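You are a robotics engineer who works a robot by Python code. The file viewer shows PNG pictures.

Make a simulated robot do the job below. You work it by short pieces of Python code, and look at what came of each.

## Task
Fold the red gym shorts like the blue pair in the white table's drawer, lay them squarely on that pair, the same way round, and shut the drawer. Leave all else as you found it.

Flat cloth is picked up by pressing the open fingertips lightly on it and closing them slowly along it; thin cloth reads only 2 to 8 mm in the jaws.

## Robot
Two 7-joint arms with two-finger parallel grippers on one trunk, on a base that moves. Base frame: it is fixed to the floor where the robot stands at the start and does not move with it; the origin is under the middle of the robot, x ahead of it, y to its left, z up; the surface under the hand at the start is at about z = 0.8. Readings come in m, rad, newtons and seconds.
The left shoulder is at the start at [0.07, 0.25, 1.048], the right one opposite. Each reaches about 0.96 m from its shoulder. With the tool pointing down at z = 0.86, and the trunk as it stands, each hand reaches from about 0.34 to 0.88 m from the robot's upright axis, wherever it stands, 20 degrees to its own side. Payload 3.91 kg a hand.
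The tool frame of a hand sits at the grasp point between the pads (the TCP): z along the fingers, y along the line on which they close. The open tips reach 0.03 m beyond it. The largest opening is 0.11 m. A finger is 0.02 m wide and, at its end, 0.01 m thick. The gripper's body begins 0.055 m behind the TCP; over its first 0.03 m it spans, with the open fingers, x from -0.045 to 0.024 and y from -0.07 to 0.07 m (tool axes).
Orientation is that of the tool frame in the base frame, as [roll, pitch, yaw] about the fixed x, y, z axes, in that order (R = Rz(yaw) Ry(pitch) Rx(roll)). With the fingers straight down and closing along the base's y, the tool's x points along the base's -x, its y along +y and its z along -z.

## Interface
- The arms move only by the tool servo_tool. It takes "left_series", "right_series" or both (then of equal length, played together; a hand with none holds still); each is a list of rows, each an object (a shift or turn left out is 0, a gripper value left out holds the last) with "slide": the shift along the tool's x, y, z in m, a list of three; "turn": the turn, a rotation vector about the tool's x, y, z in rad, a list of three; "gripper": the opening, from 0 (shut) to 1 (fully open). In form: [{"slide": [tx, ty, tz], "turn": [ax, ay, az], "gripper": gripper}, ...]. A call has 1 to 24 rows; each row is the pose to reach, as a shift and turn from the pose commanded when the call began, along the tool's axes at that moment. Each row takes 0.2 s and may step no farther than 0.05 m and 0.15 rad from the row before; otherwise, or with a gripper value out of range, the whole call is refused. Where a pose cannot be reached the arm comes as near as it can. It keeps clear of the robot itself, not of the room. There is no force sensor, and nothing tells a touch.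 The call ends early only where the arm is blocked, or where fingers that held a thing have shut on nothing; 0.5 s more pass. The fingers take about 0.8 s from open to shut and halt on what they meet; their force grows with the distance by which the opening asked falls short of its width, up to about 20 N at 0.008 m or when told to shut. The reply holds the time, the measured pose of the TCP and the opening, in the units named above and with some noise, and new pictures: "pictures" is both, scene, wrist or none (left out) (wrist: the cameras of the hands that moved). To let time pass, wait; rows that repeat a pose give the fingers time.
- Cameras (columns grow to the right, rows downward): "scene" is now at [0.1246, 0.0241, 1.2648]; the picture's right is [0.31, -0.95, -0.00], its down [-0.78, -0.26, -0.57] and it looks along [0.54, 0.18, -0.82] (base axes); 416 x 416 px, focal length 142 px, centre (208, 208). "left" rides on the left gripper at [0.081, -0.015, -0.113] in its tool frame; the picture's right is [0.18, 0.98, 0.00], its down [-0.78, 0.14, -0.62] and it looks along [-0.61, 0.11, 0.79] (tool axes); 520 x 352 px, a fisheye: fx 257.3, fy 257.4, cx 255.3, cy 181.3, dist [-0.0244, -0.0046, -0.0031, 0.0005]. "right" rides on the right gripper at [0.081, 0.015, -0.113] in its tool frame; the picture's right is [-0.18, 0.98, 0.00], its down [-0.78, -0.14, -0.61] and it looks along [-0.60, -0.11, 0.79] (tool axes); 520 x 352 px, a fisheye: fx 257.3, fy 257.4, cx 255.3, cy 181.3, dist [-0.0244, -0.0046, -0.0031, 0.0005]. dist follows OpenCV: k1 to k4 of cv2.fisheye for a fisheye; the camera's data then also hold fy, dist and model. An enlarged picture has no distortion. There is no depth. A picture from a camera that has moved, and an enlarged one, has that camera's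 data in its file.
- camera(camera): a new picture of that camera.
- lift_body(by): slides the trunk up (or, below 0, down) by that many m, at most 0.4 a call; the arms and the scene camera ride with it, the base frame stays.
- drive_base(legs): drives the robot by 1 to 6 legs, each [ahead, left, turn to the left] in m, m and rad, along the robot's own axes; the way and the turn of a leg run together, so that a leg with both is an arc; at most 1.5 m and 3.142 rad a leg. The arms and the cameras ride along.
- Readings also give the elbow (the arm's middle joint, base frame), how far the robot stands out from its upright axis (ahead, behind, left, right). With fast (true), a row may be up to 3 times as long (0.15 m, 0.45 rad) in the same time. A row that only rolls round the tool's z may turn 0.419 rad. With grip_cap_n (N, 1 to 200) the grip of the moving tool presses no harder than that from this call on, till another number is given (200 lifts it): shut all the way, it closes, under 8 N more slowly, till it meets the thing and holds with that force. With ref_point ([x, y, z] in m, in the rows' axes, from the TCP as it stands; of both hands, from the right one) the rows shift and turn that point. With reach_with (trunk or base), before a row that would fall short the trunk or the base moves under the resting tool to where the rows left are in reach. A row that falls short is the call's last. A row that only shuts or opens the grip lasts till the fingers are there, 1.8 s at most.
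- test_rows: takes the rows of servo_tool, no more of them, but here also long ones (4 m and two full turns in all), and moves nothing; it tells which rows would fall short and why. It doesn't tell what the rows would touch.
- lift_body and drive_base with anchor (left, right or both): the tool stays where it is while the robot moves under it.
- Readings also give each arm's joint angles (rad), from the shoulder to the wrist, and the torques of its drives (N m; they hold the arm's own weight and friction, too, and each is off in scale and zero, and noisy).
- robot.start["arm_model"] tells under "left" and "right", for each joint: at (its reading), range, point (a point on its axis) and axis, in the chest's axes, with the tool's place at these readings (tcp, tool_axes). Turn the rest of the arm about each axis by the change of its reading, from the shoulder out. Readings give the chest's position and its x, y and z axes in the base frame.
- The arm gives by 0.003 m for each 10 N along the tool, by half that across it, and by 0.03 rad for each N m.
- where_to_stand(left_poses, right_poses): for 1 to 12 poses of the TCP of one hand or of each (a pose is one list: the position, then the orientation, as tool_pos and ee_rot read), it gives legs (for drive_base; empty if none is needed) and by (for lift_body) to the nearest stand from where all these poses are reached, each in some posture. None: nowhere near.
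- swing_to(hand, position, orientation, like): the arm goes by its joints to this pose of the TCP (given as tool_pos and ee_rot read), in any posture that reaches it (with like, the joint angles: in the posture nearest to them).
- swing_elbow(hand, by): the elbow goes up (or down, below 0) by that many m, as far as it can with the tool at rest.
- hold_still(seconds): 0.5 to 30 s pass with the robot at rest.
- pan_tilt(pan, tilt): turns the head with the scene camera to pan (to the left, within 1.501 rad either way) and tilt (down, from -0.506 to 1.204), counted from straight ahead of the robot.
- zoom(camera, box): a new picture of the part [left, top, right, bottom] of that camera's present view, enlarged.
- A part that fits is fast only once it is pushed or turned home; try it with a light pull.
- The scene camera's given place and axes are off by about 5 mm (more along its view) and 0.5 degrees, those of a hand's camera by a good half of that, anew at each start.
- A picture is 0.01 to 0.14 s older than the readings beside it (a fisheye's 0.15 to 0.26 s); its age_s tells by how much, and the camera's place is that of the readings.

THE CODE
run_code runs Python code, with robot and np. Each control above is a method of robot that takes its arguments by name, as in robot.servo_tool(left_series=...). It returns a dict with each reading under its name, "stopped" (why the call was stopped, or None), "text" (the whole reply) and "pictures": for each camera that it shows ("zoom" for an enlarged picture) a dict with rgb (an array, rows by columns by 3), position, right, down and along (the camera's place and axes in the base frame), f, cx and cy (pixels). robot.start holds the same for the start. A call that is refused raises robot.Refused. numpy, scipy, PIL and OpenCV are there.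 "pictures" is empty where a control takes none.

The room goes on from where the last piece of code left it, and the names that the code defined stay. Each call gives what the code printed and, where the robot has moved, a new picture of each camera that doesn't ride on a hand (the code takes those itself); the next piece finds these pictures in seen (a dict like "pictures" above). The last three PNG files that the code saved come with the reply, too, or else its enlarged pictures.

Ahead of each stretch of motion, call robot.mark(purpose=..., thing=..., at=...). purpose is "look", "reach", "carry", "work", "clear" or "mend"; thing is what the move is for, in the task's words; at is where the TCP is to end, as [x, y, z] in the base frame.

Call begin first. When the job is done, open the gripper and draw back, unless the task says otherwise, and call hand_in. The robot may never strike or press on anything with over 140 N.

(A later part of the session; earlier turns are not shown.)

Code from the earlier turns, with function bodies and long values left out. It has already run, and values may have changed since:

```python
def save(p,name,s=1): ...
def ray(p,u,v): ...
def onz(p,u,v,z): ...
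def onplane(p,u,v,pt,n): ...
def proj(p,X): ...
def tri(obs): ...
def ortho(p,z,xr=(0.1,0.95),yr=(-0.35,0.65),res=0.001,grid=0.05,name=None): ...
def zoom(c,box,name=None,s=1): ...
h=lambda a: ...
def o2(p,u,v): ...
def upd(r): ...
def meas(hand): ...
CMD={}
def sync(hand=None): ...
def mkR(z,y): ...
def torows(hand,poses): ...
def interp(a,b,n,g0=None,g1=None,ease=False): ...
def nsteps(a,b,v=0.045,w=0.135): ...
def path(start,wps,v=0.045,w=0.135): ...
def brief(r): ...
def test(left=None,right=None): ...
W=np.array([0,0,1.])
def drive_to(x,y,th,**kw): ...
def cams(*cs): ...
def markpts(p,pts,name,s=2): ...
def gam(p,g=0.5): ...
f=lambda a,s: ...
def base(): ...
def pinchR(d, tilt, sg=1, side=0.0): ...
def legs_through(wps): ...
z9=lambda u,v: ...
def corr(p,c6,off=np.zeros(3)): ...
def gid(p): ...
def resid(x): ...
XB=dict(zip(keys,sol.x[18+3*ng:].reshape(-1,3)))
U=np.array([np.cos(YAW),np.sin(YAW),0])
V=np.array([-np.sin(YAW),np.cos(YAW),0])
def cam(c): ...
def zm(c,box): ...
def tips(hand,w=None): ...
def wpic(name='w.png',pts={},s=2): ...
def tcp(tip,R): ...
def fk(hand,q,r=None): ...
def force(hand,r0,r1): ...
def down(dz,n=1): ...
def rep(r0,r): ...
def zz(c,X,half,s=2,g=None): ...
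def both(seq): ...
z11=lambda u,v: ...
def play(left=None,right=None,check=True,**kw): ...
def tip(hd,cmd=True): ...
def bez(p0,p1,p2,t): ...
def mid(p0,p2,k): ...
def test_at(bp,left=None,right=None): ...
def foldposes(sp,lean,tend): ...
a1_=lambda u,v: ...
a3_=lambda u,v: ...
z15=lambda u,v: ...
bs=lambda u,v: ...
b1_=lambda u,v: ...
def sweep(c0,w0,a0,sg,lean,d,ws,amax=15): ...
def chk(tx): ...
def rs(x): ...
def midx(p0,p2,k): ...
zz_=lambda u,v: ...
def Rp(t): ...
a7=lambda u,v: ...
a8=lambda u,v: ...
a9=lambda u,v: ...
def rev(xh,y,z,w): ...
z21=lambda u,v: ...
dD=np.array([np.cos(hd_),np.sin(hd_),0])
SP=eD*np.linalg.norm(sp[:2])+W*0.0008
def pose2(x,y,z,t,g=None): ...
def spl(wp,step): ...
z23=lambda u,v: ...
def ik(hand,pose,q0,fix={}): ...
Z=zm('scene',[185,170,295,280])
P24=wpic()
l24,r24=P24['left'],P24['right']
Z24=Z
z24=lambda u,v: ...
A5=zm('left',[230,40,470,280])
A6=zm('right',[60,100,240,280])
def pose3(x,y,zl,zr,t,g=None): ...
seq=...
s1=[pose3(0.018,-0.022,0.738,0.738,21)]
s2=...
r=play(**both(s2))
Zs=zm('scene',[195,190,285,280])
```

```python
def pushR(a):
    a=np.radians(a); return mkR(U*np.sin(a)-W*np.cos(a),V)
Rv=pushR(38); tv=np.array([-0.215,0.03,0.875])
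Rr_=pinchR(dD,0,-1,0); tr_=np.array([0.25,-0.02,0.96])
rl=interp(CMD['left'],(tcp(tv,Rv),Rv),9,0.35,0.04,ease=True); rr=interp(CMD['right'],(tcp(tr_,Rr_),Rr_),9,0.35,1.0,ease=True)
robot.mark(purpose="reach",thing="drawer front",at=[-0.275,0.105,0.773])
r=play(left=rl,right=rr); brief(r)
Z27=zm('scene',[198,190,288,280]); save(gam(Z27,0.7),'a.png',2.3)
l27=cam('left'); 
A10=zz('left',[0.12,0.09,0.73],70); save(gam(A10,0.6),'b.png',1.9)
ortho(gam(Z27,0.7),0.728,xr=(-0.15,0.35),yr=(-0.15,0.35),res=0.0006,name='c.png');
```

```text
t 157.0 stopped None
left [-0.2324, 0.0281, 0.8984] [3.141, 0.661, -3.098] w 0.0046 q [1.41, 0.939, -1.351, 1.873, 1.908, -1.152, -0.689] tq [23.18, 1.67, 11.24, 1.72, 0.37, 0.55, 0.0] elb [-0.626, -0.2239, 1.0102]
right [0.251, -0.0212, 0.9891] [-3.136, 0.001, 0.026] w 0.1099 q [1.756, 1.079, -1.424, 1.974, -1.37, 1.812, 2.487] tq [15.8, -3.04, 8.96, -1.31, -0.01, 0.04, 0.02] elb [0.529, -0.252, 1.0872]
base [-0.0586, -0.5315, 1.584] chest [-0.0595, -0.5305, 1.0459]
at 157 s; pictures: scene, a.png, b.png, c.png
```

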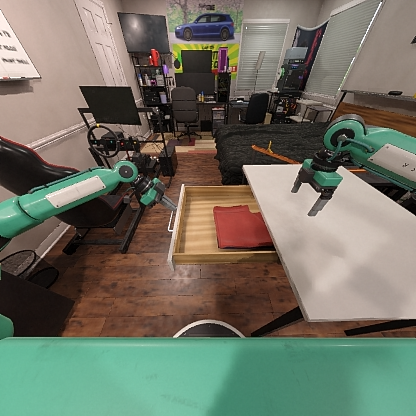

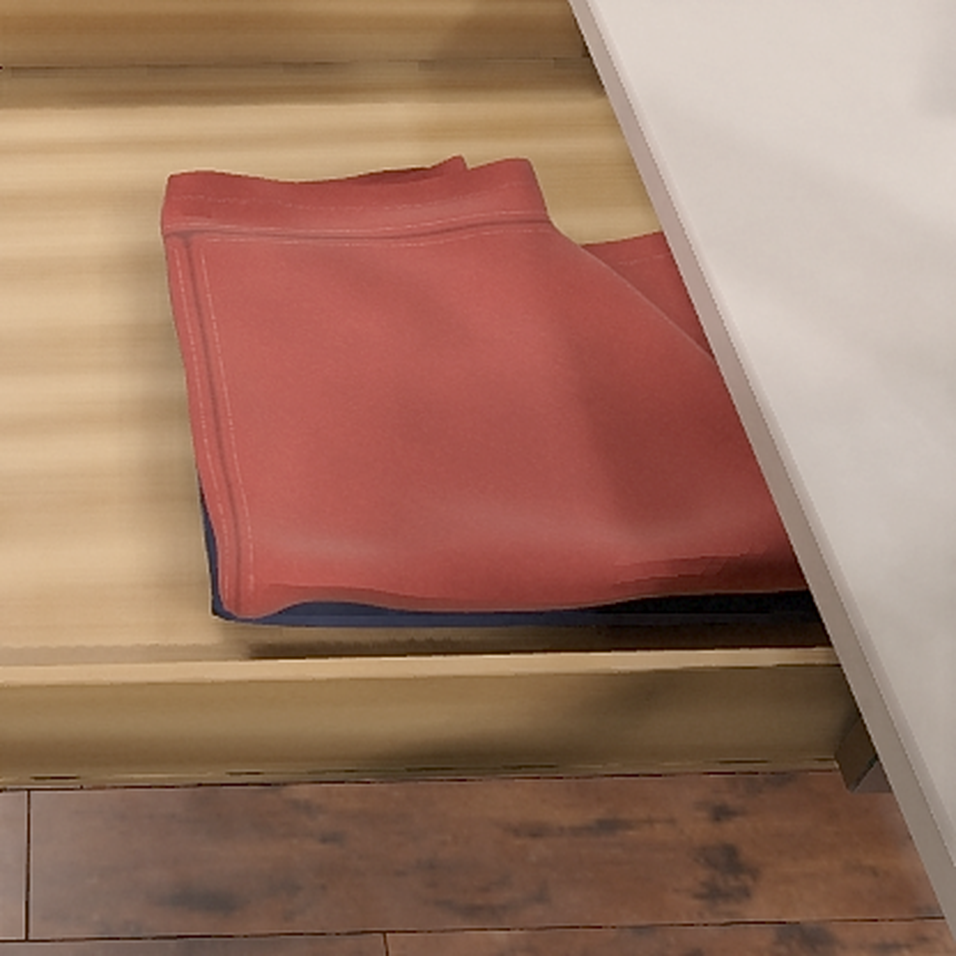

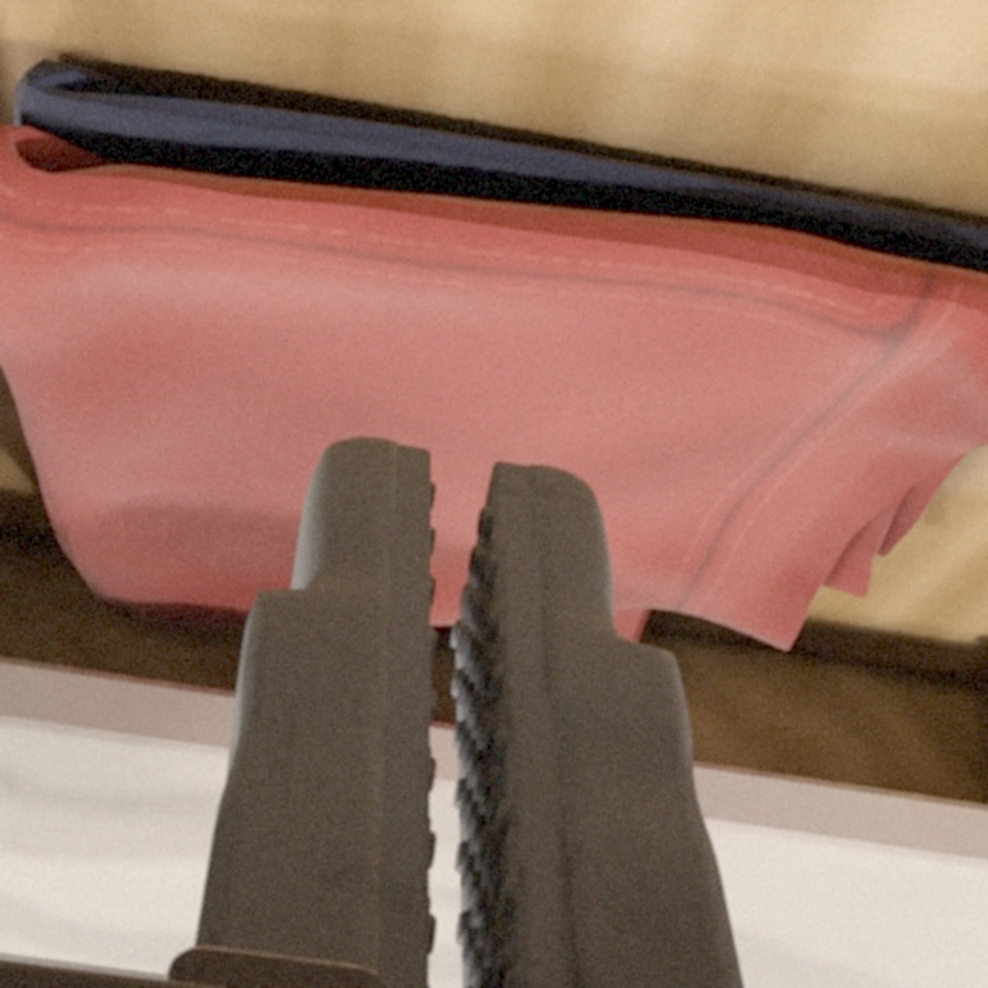

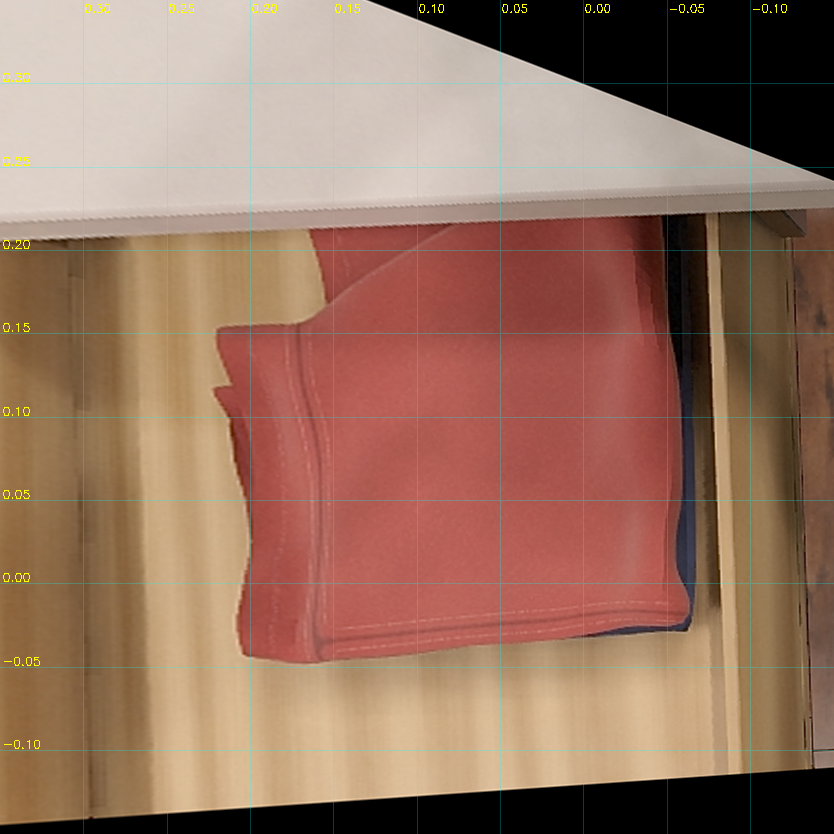

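```python
A11=zz('left',[0.05,0.09,0.73],105); save(gam(A11,0.6),'b.png',2)
a10=lambda u,v:(A10,f(u,1.9),f(v,1.9)); z27=lambda u,v:(Z27,f(u,2.3),f(v,2.3))
print('red waist side top',tri([a10(790,651),z27(527,160)]))
print('red waist low',tri([a10(866,596),z27(462,156)]))
print('red seam centre',tri([a10(895,337),z27(190,236)]))
print('red seam side',tri([a10(683,606),z27(549,218)]))
print('blue corner',tri([a10(22,85),z27(214,612)]))
for z in (0.735,0.745,0.755): print(z,'fold far',onz(*a10(105,600),z).round(3))
for x in (0.24,0.25,0.26): print(x,onplane(*a10(105,602),[x,0,0],[1,0,0]).round(3))
print('underside',onplane(*a10(100,672),[0.195,0,0],U).round(4),'top',onplane(*a10(100,730),[0.195,0,0],U).round(4))
```

```text
red waist side top (array([0.14659295, 0.2023967 , 0.74294548]), array([0., 0.]))
red waist low (array([0.11596922, 0.21613085, 0.7320585 ]), array([0.0007, 0.0007]))
red seam centre (array([-0.03289231,  0.15500353,  0.73071201]), array([0.0002, 0.0002]))
red seam side (array([0.15321426, 0.16666157, 0.73209281]), array([0.0021, 0.0021]))
blue corner (array([-0.02725144, -0.05097884,  0.70878074]), array([0.0016, 0.0016]))
0.735 fold far [ 0.231 -0.033  0.735]
0.745 fold far [ 0.202 -0.031  0.745]
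0.755 fold far [ 0.173 -0.029  0.755]
0.24 [ 0.24  -0.034  0.733]
0.25 [ 0.25  -0.034  0.729]
0.26 [ 0.26  -0.035  0.726]
underside [ 0.1962 -0.0286  0.7733] top [ 0.196  -0.0254  0.7939]
at 157 s; pictures: b.png
```

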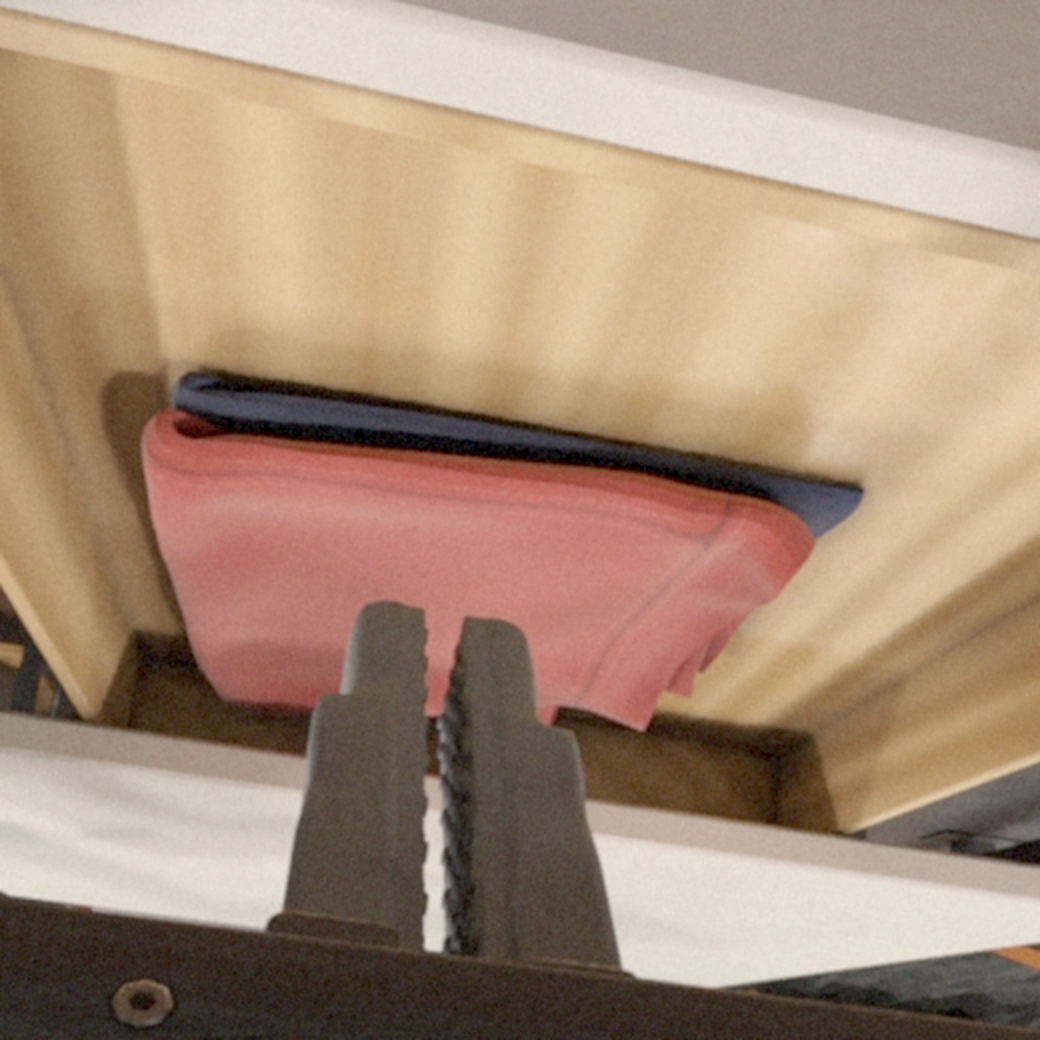

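```python
a11=lambda u,v:(A11,f(u,2),f(v,2))
print('blue waist centre',onz(*a11(862,491),0.705).round(4))
print('red waist centre',tri([a11(815,543),z27(168,178)]))
print('red fold centre',tri([a11(150,425),z27(232,610)]))
print('red hem corner',onplane(*a11(556,712),[0.26,0,0],U).round(3),onz(*a11(556,712),0.715).round(3),onz(*z27(662,232),0.72).round(3))
print('floor back',onz(*a11(135,632),0.692).round(3),onz(*a11(812,735),0.692).round(3))
```

```text
blue waist centre [-0.0465  0.2112  0.705 ]
red waist centre (array([-0.04397784,  0.19456265,  0.73177486]), array([0.0023, 0.0023]))
red fold centre (array([-0.02072898, -0.0585128 ,  0.72266005]), array([0.0018, 0.0018]))
red hem corner [0.253 0.18  0.698] [0.211 0.168 0.715] [0.216 0.172 0.72 ]
floor back [ 0.253 -0.098  0.692] [0.233 0.355 0.692]
at 157 s; pictures: none, as the robot has not moved
```

```python
Rq=pushR(50)
shut=np.array([0.180,0.123,0.747]); 
c_=shut-0.425*U
wp=[list(tip('left'))+[38],[-0.265,0.08,0.845,44],[-0.282,0.102,0.79,49],list(c_-0.022*U+0.006*W)+[50],list(c_-0.006*U)+[50]]
rl=[(tcp(w[:3],pushR(w[3])),pushR(w[3]),0.0) for w in spl(wp,0.022)]
push=interp(rl[-1],(tcp(shut-0.03*U,Rq),Rq),20,ease=True)
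print(chk(test(left=rl+push[::3]+[(tcp(shut+0.01*U,Rq),Rq)])))
robot.mark(purpose="reach",thing="drawer front",at=list(map(float,rl[-1][0])))
r0=play(left=rl); brief(r0)
p=cam('left'); save(p,'w.png',2)
Z=zz('scene',c_,25); save(Z,'a.png',1.8)
```

```text
OK
t 159.4 stopped None
left [-0.2731, 0.1034, 0.7656] [3.134, 0.873, -3.109] w 0.0 q [1.105, 0.859, -1.274, 1.489, 2.08, -1.042, -1.218] tq [25.47, 6.07, 11.03, 3.5, 0.69, 0.36, -0.04] elb [-0.605, -0.224, 0.929]
right [0.2508, -0.0212, 0.9893] [-3.136, 0.001, 0.026] w 0.1099 q [1.752, 1.08, -1.426, 1.976, -1.374, 1.808, 2.487] tq [15.87, -4.21, 8.44, -1.13, -0.06, 0.01, 0.11] elb [0.5289, -0.253, 1.0879]
base [-0.0586, -0.5315, 1.584] chest [-0.0597, -0.5303, 1.0475]
at 159 s; pictures: scene, w.png, a.png
```

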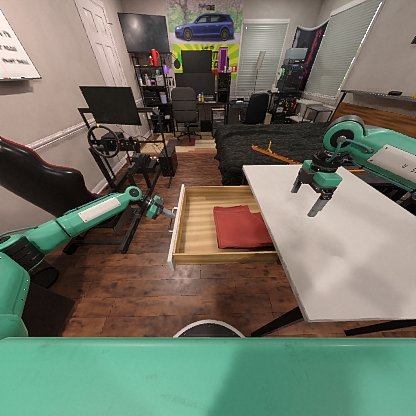

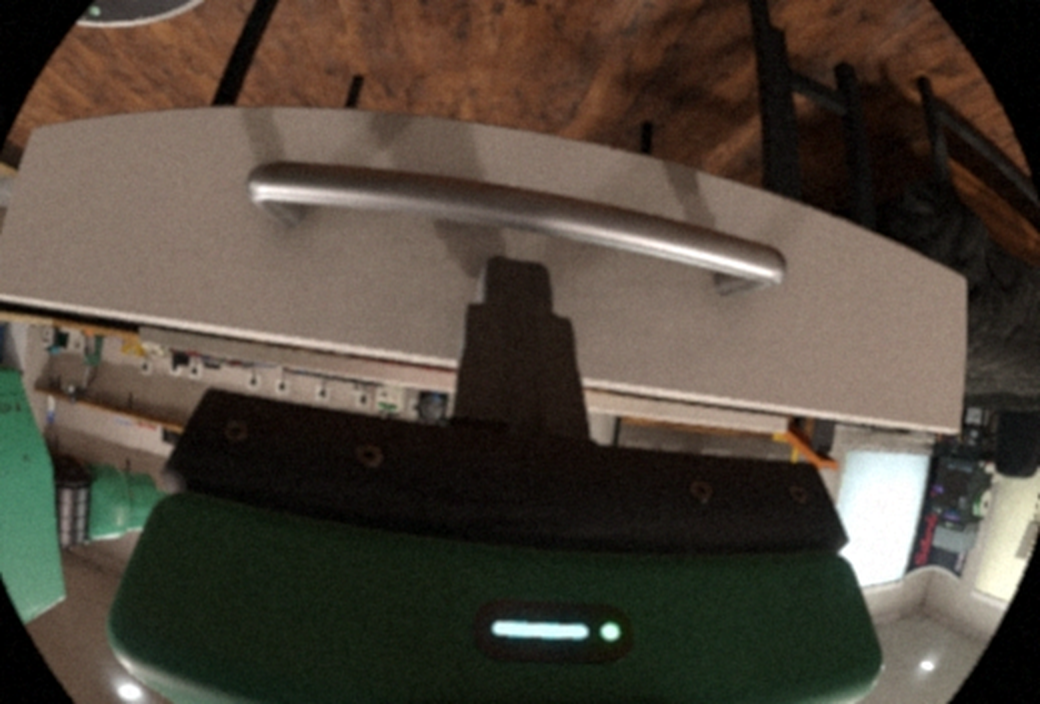

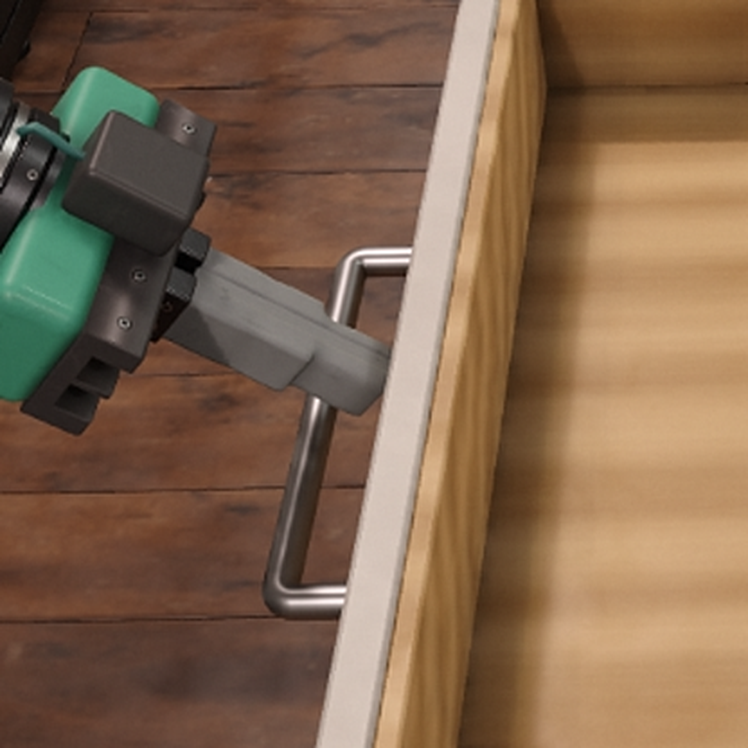

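```python
robot.mark(purpose="work",thing="drawer",at=list(map(float,tcp(shut,Rq))))
r=play(left=interp(CMD['left'],(tcp(c_+0.16*U,Rq),Rq),9,ease=True))
print('lag',(CMD['left'][0]-meas('left')[0]).round(4),force('left',r0,r).round(1))
Z=zm('scene',[185,180,295,290]); save(gam(Z,0.7),'a.png',2)
zq=lambda u,v:(Z,f(u,2),f(v,2))
ortho(gam(Z,0.7),0.728,xr=(-0.15,0.35),yr=(-0.15,0.35),res=0.0008,name='c.png');
```

```text
lag [ 0.0018 -0.0004  0.0005] [-10.5   0.3  -0.5]
at 162 s; pictures: scene, a.png, c.png
```

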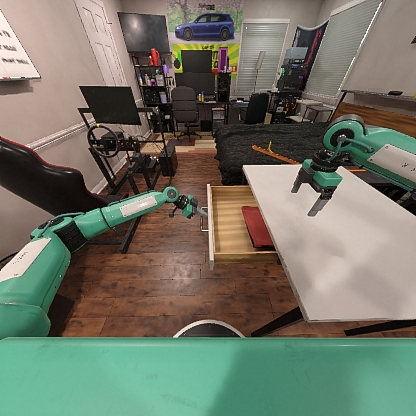

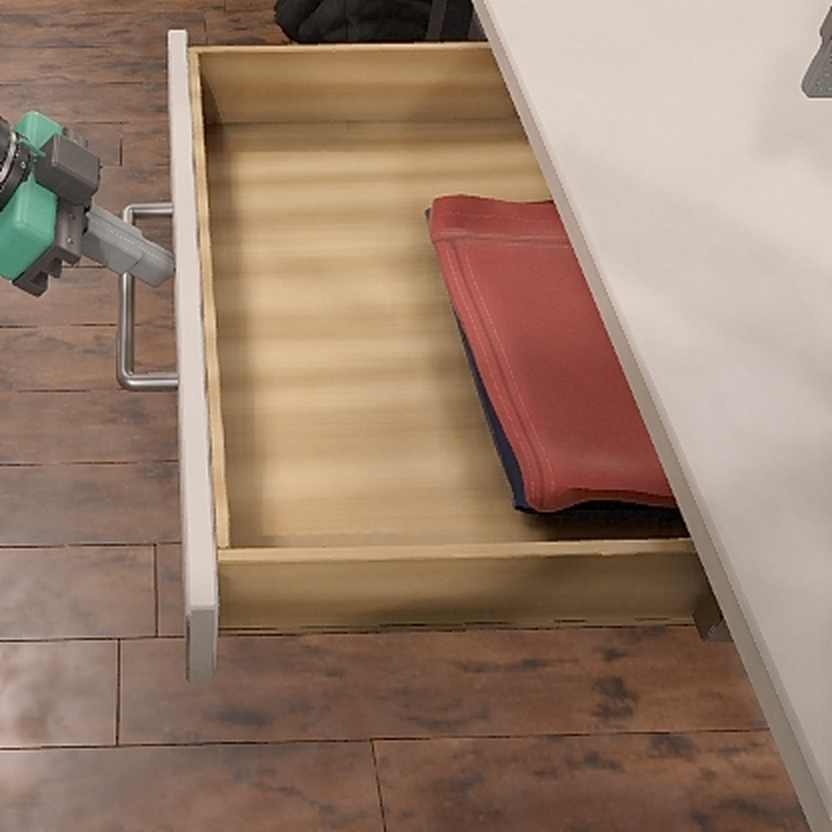

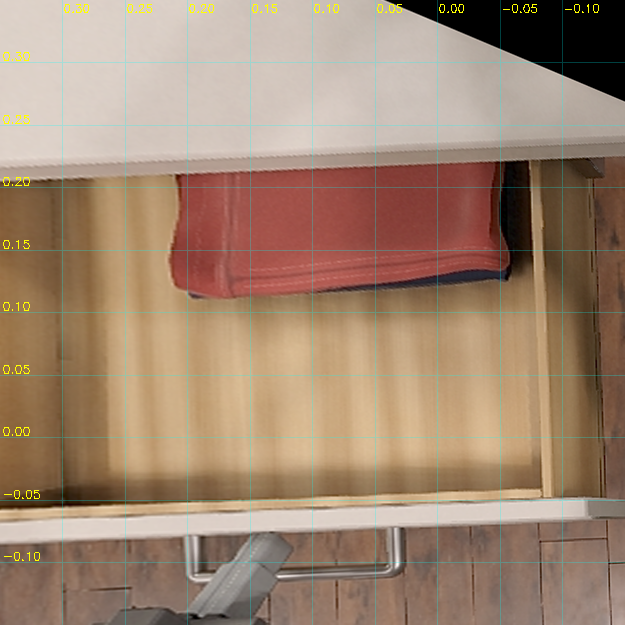

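```python
r=play(left=interp(CMD['left'],(tcp(shut-0.012*U,Rq),Rq),14,ease=True)+[(tcp(shut-0.005*U,Rq),Rq),(tcp(shut+0.001*U,Rq),Rq)])
lag=(CMD['left'][0]-meas('left')[0])@U
print('lag',round(lag,4),force('left',r0,r).round(1),tip('left',False).round(4))
for k in range(1,4):
    if lag>0.005: break
    r=play(left=[(tcp(shut+(0.001+0.004*k)*U,Rq),Rq)])
    lag=(CMD['left'][0]-meas('left')[0])@U
    print(k,'lag',round(lag,4),force('left',r0,r).round(1),tip('left',False).round(4))
Z=zz('scene',[0.18,0.05,0.75],50); save(gam(Z,0.7),'a.png',2)
p=cam('left'); save(p,'w.png',2)
```

```text
lag 0.0082 [-27.   -4.2   3.1] [0.1726 0.124  0.7465]
at 165 s; pictures: scene, a.png, w.png
```

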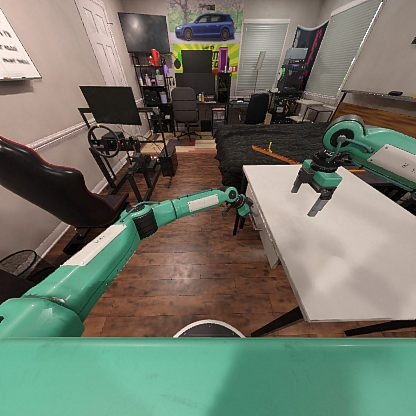

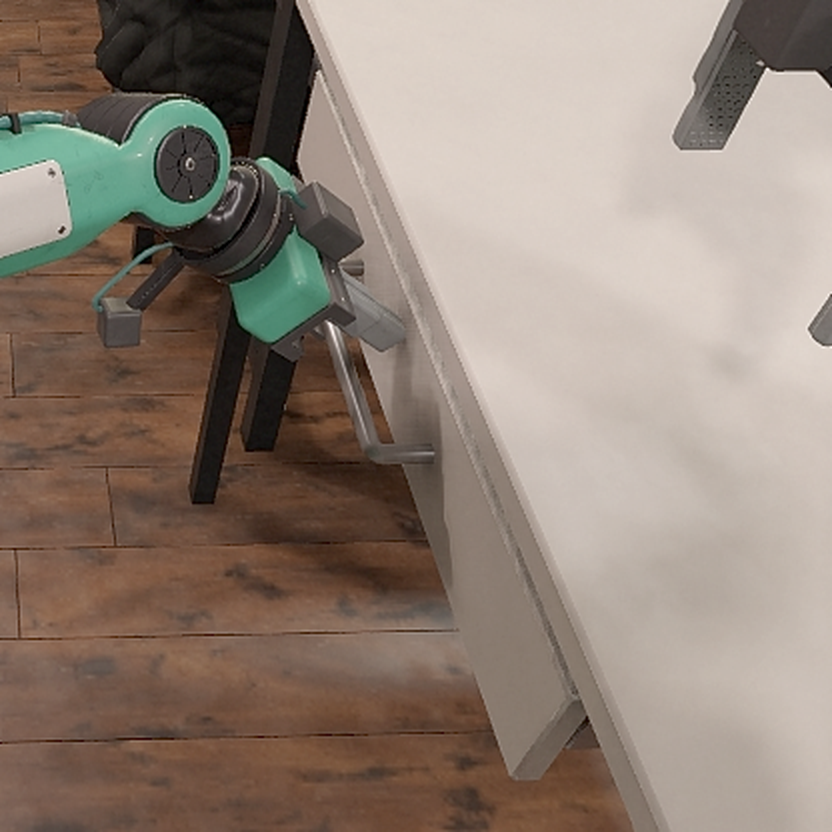

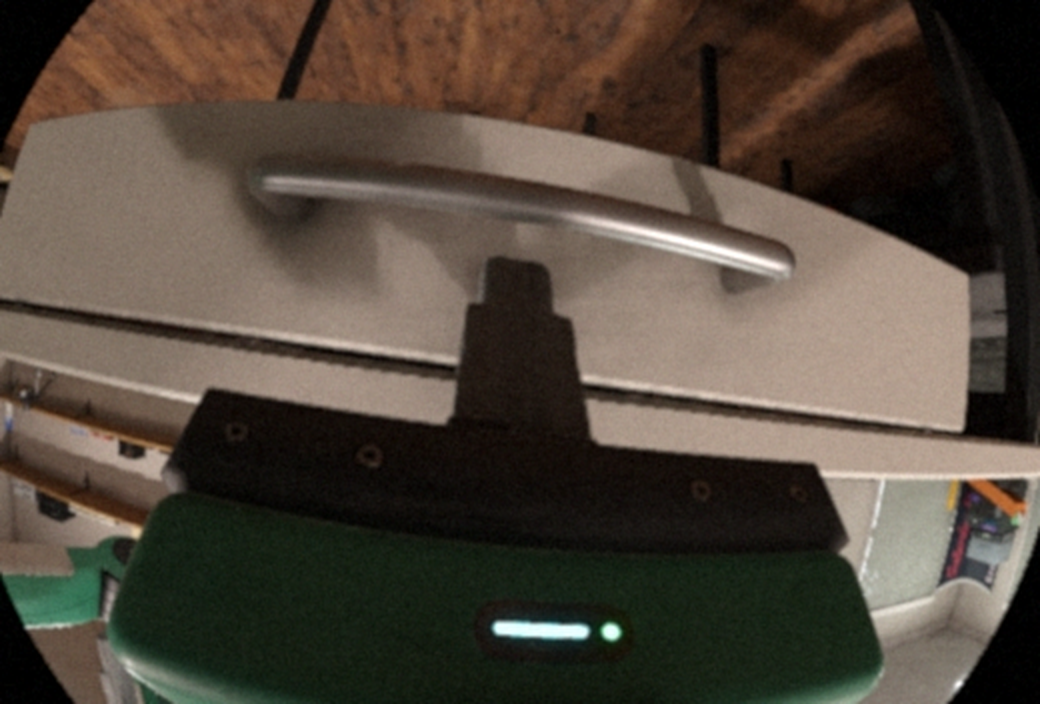

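```python
Zc=zz('scene',[0.18,-0.02,0.73],35)
markpts(Zc,[XB['hRc'],XB['hLc'],XB['fbR'],XB['tabNR']],'a.png',2.4)
zc_=lambda u,v:(Z,f(u,2),f(v,2))
print('handle corner now',onz(*zc_(374,455),0.7296).round(4),'start',XB['hRc'].round(4))
print('front bottom corner',onz(*zc_(513,778),0.6882).round(4),'start',XB['fbR'].round(4))
print('table edge now',onz(*zc_(668,830),0.801).round(4),onz(*zc_(310,5),0.801).round(4))
e0,e1=XB['tabNR'],XB['tabNL']
for q in (onz(*zc_(668,830),0.801),onz(*zc_(310,5),0.801)): print('edge dx',round(q[0]-np.interp(q[1],[e0[1],e1[1]],[e0[0],e1[0]]),4))
print('left cam',tri([o2(p,262,180),zc_(374,455)]))
```

```text
handle corner now [0.1542 0.0408 0.7296] start [0.1575 0.0414 0.7296]
front bottom corner [ 0.1957 -0.131   0.6882] start [ 0.1977 -0.1308  0.6882]
table edge now [ 0.2016 -0.2005  0.801 ] [0.1732 0.4265 0.801 ]
edge dx 0.0001
edge dx -0.0014
left cam (array([0.15490849, 0.04169412, 0.72977758]), array([0.001, 0.001]))
at 165 s; pictures: a.png
```

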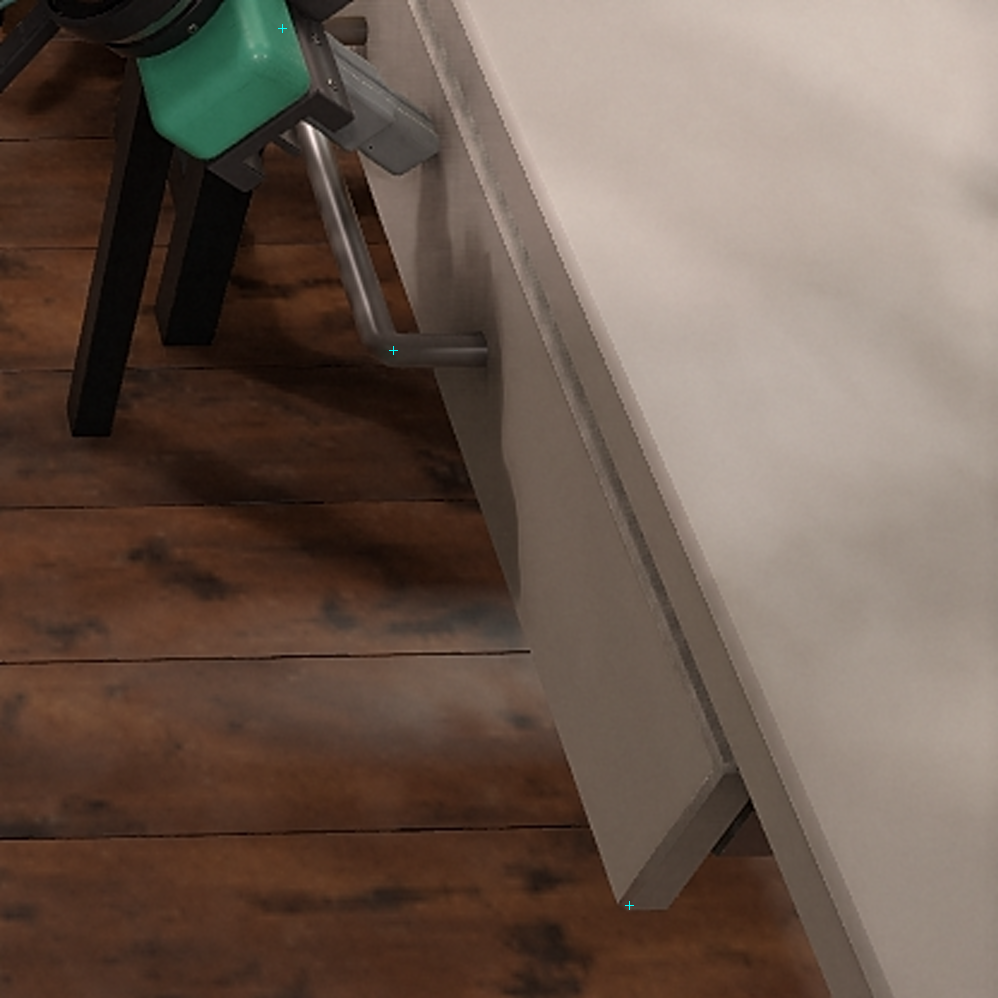

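```python
t0_=tip('left')
wp=[list(t0_)+[50],list(t0_-0.03*U+0.016*W)+[50],list(t0_-0.09*U+0.07*W)+[45],list(t0_-0.15*U+0.16*W-0.04*V)+[30]]
S_=spl(wp,0.035); rl=[(tcp(w[:3],pushR(w[3])),pushR(w[3]),min(1,max(0,(i-1)/3))) for i,w in enumerate(S_)]
robot.mark(purpose="clear",thing="drawer",at=list(map(float,rl[-1][0])))
r=play(left=rl); brief(r)
Zc=zm('scene',[200,160,320,280]); markpts(Zc,[XB['hRc'],XB['hLc'],XB['fbR']],'a.png',2.2)
p=cam('left'); save(p,'w.png',2)
```

```text
t 167.6 stopped None
left [0.0187, 0.0759, 0.9332] [3.14, 0.52, -3.1] w 0.1099 q [1.639, 0.297, -1.529, 1.518, 1.801, -1.14, -0.354] tq [28.78, 0.6, 11.64, 0.37, 0.3, 0.36, -0.04] elb [-0.4149, -0.083, 1.075]
right [0.2515, -0.0205, 0.9896] [-3.136, 0.003, 0.026] w 0.1099 q [1.754, 1.079, -1.426, 1.974, -1.372, 1.81, 2.487] tq [16.37, -3.29, 8.81, -1.23, -0.07, 0.04, 0.18] elb [0.529, -0.2521, 1.089]
base [-0.0586, -0.5315, 1.584] chest [-0.0584, -0.5298, 1.0477]
at 168 s; pictures: scene, a.png, w.png
```

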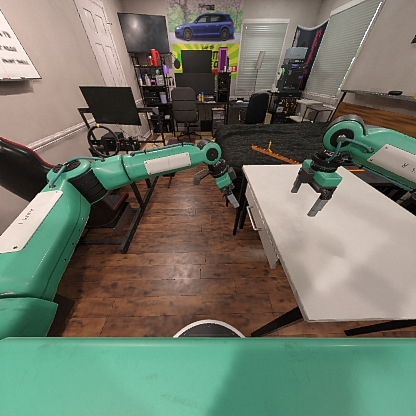

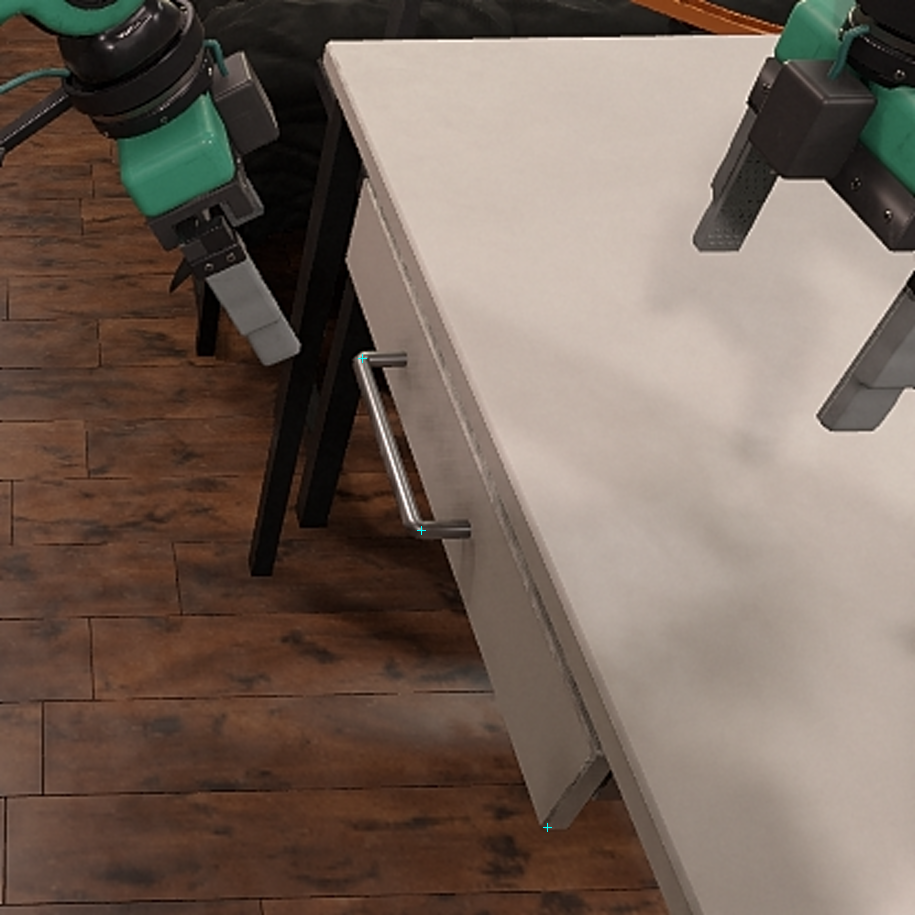

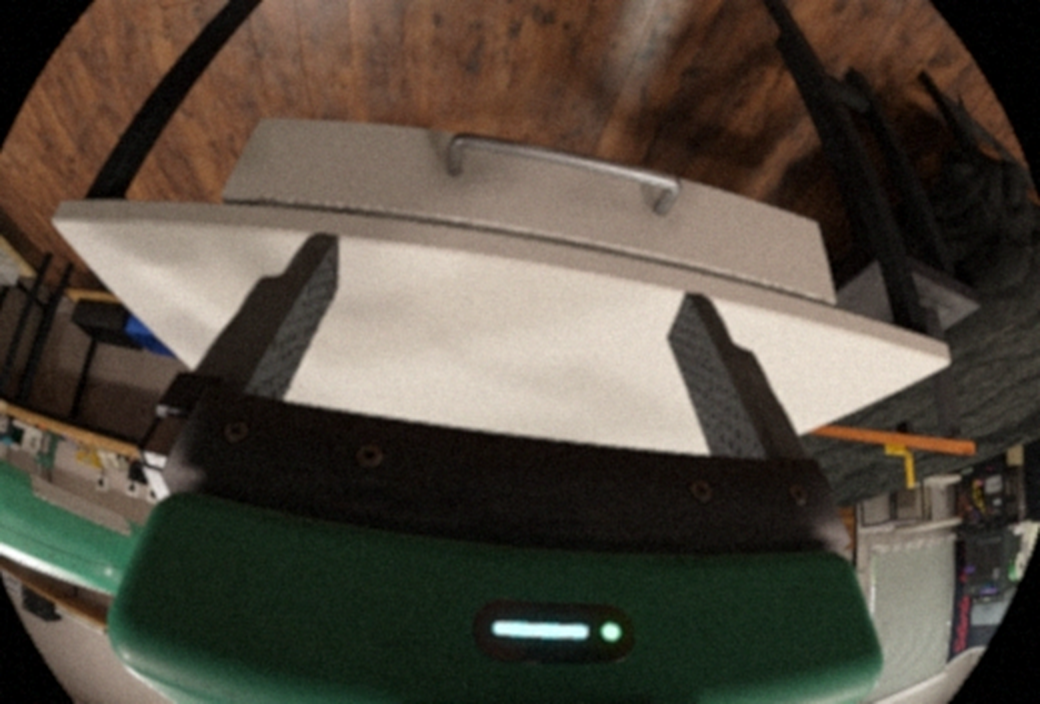

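Request:
hand_in()

```text
Handed in.
```

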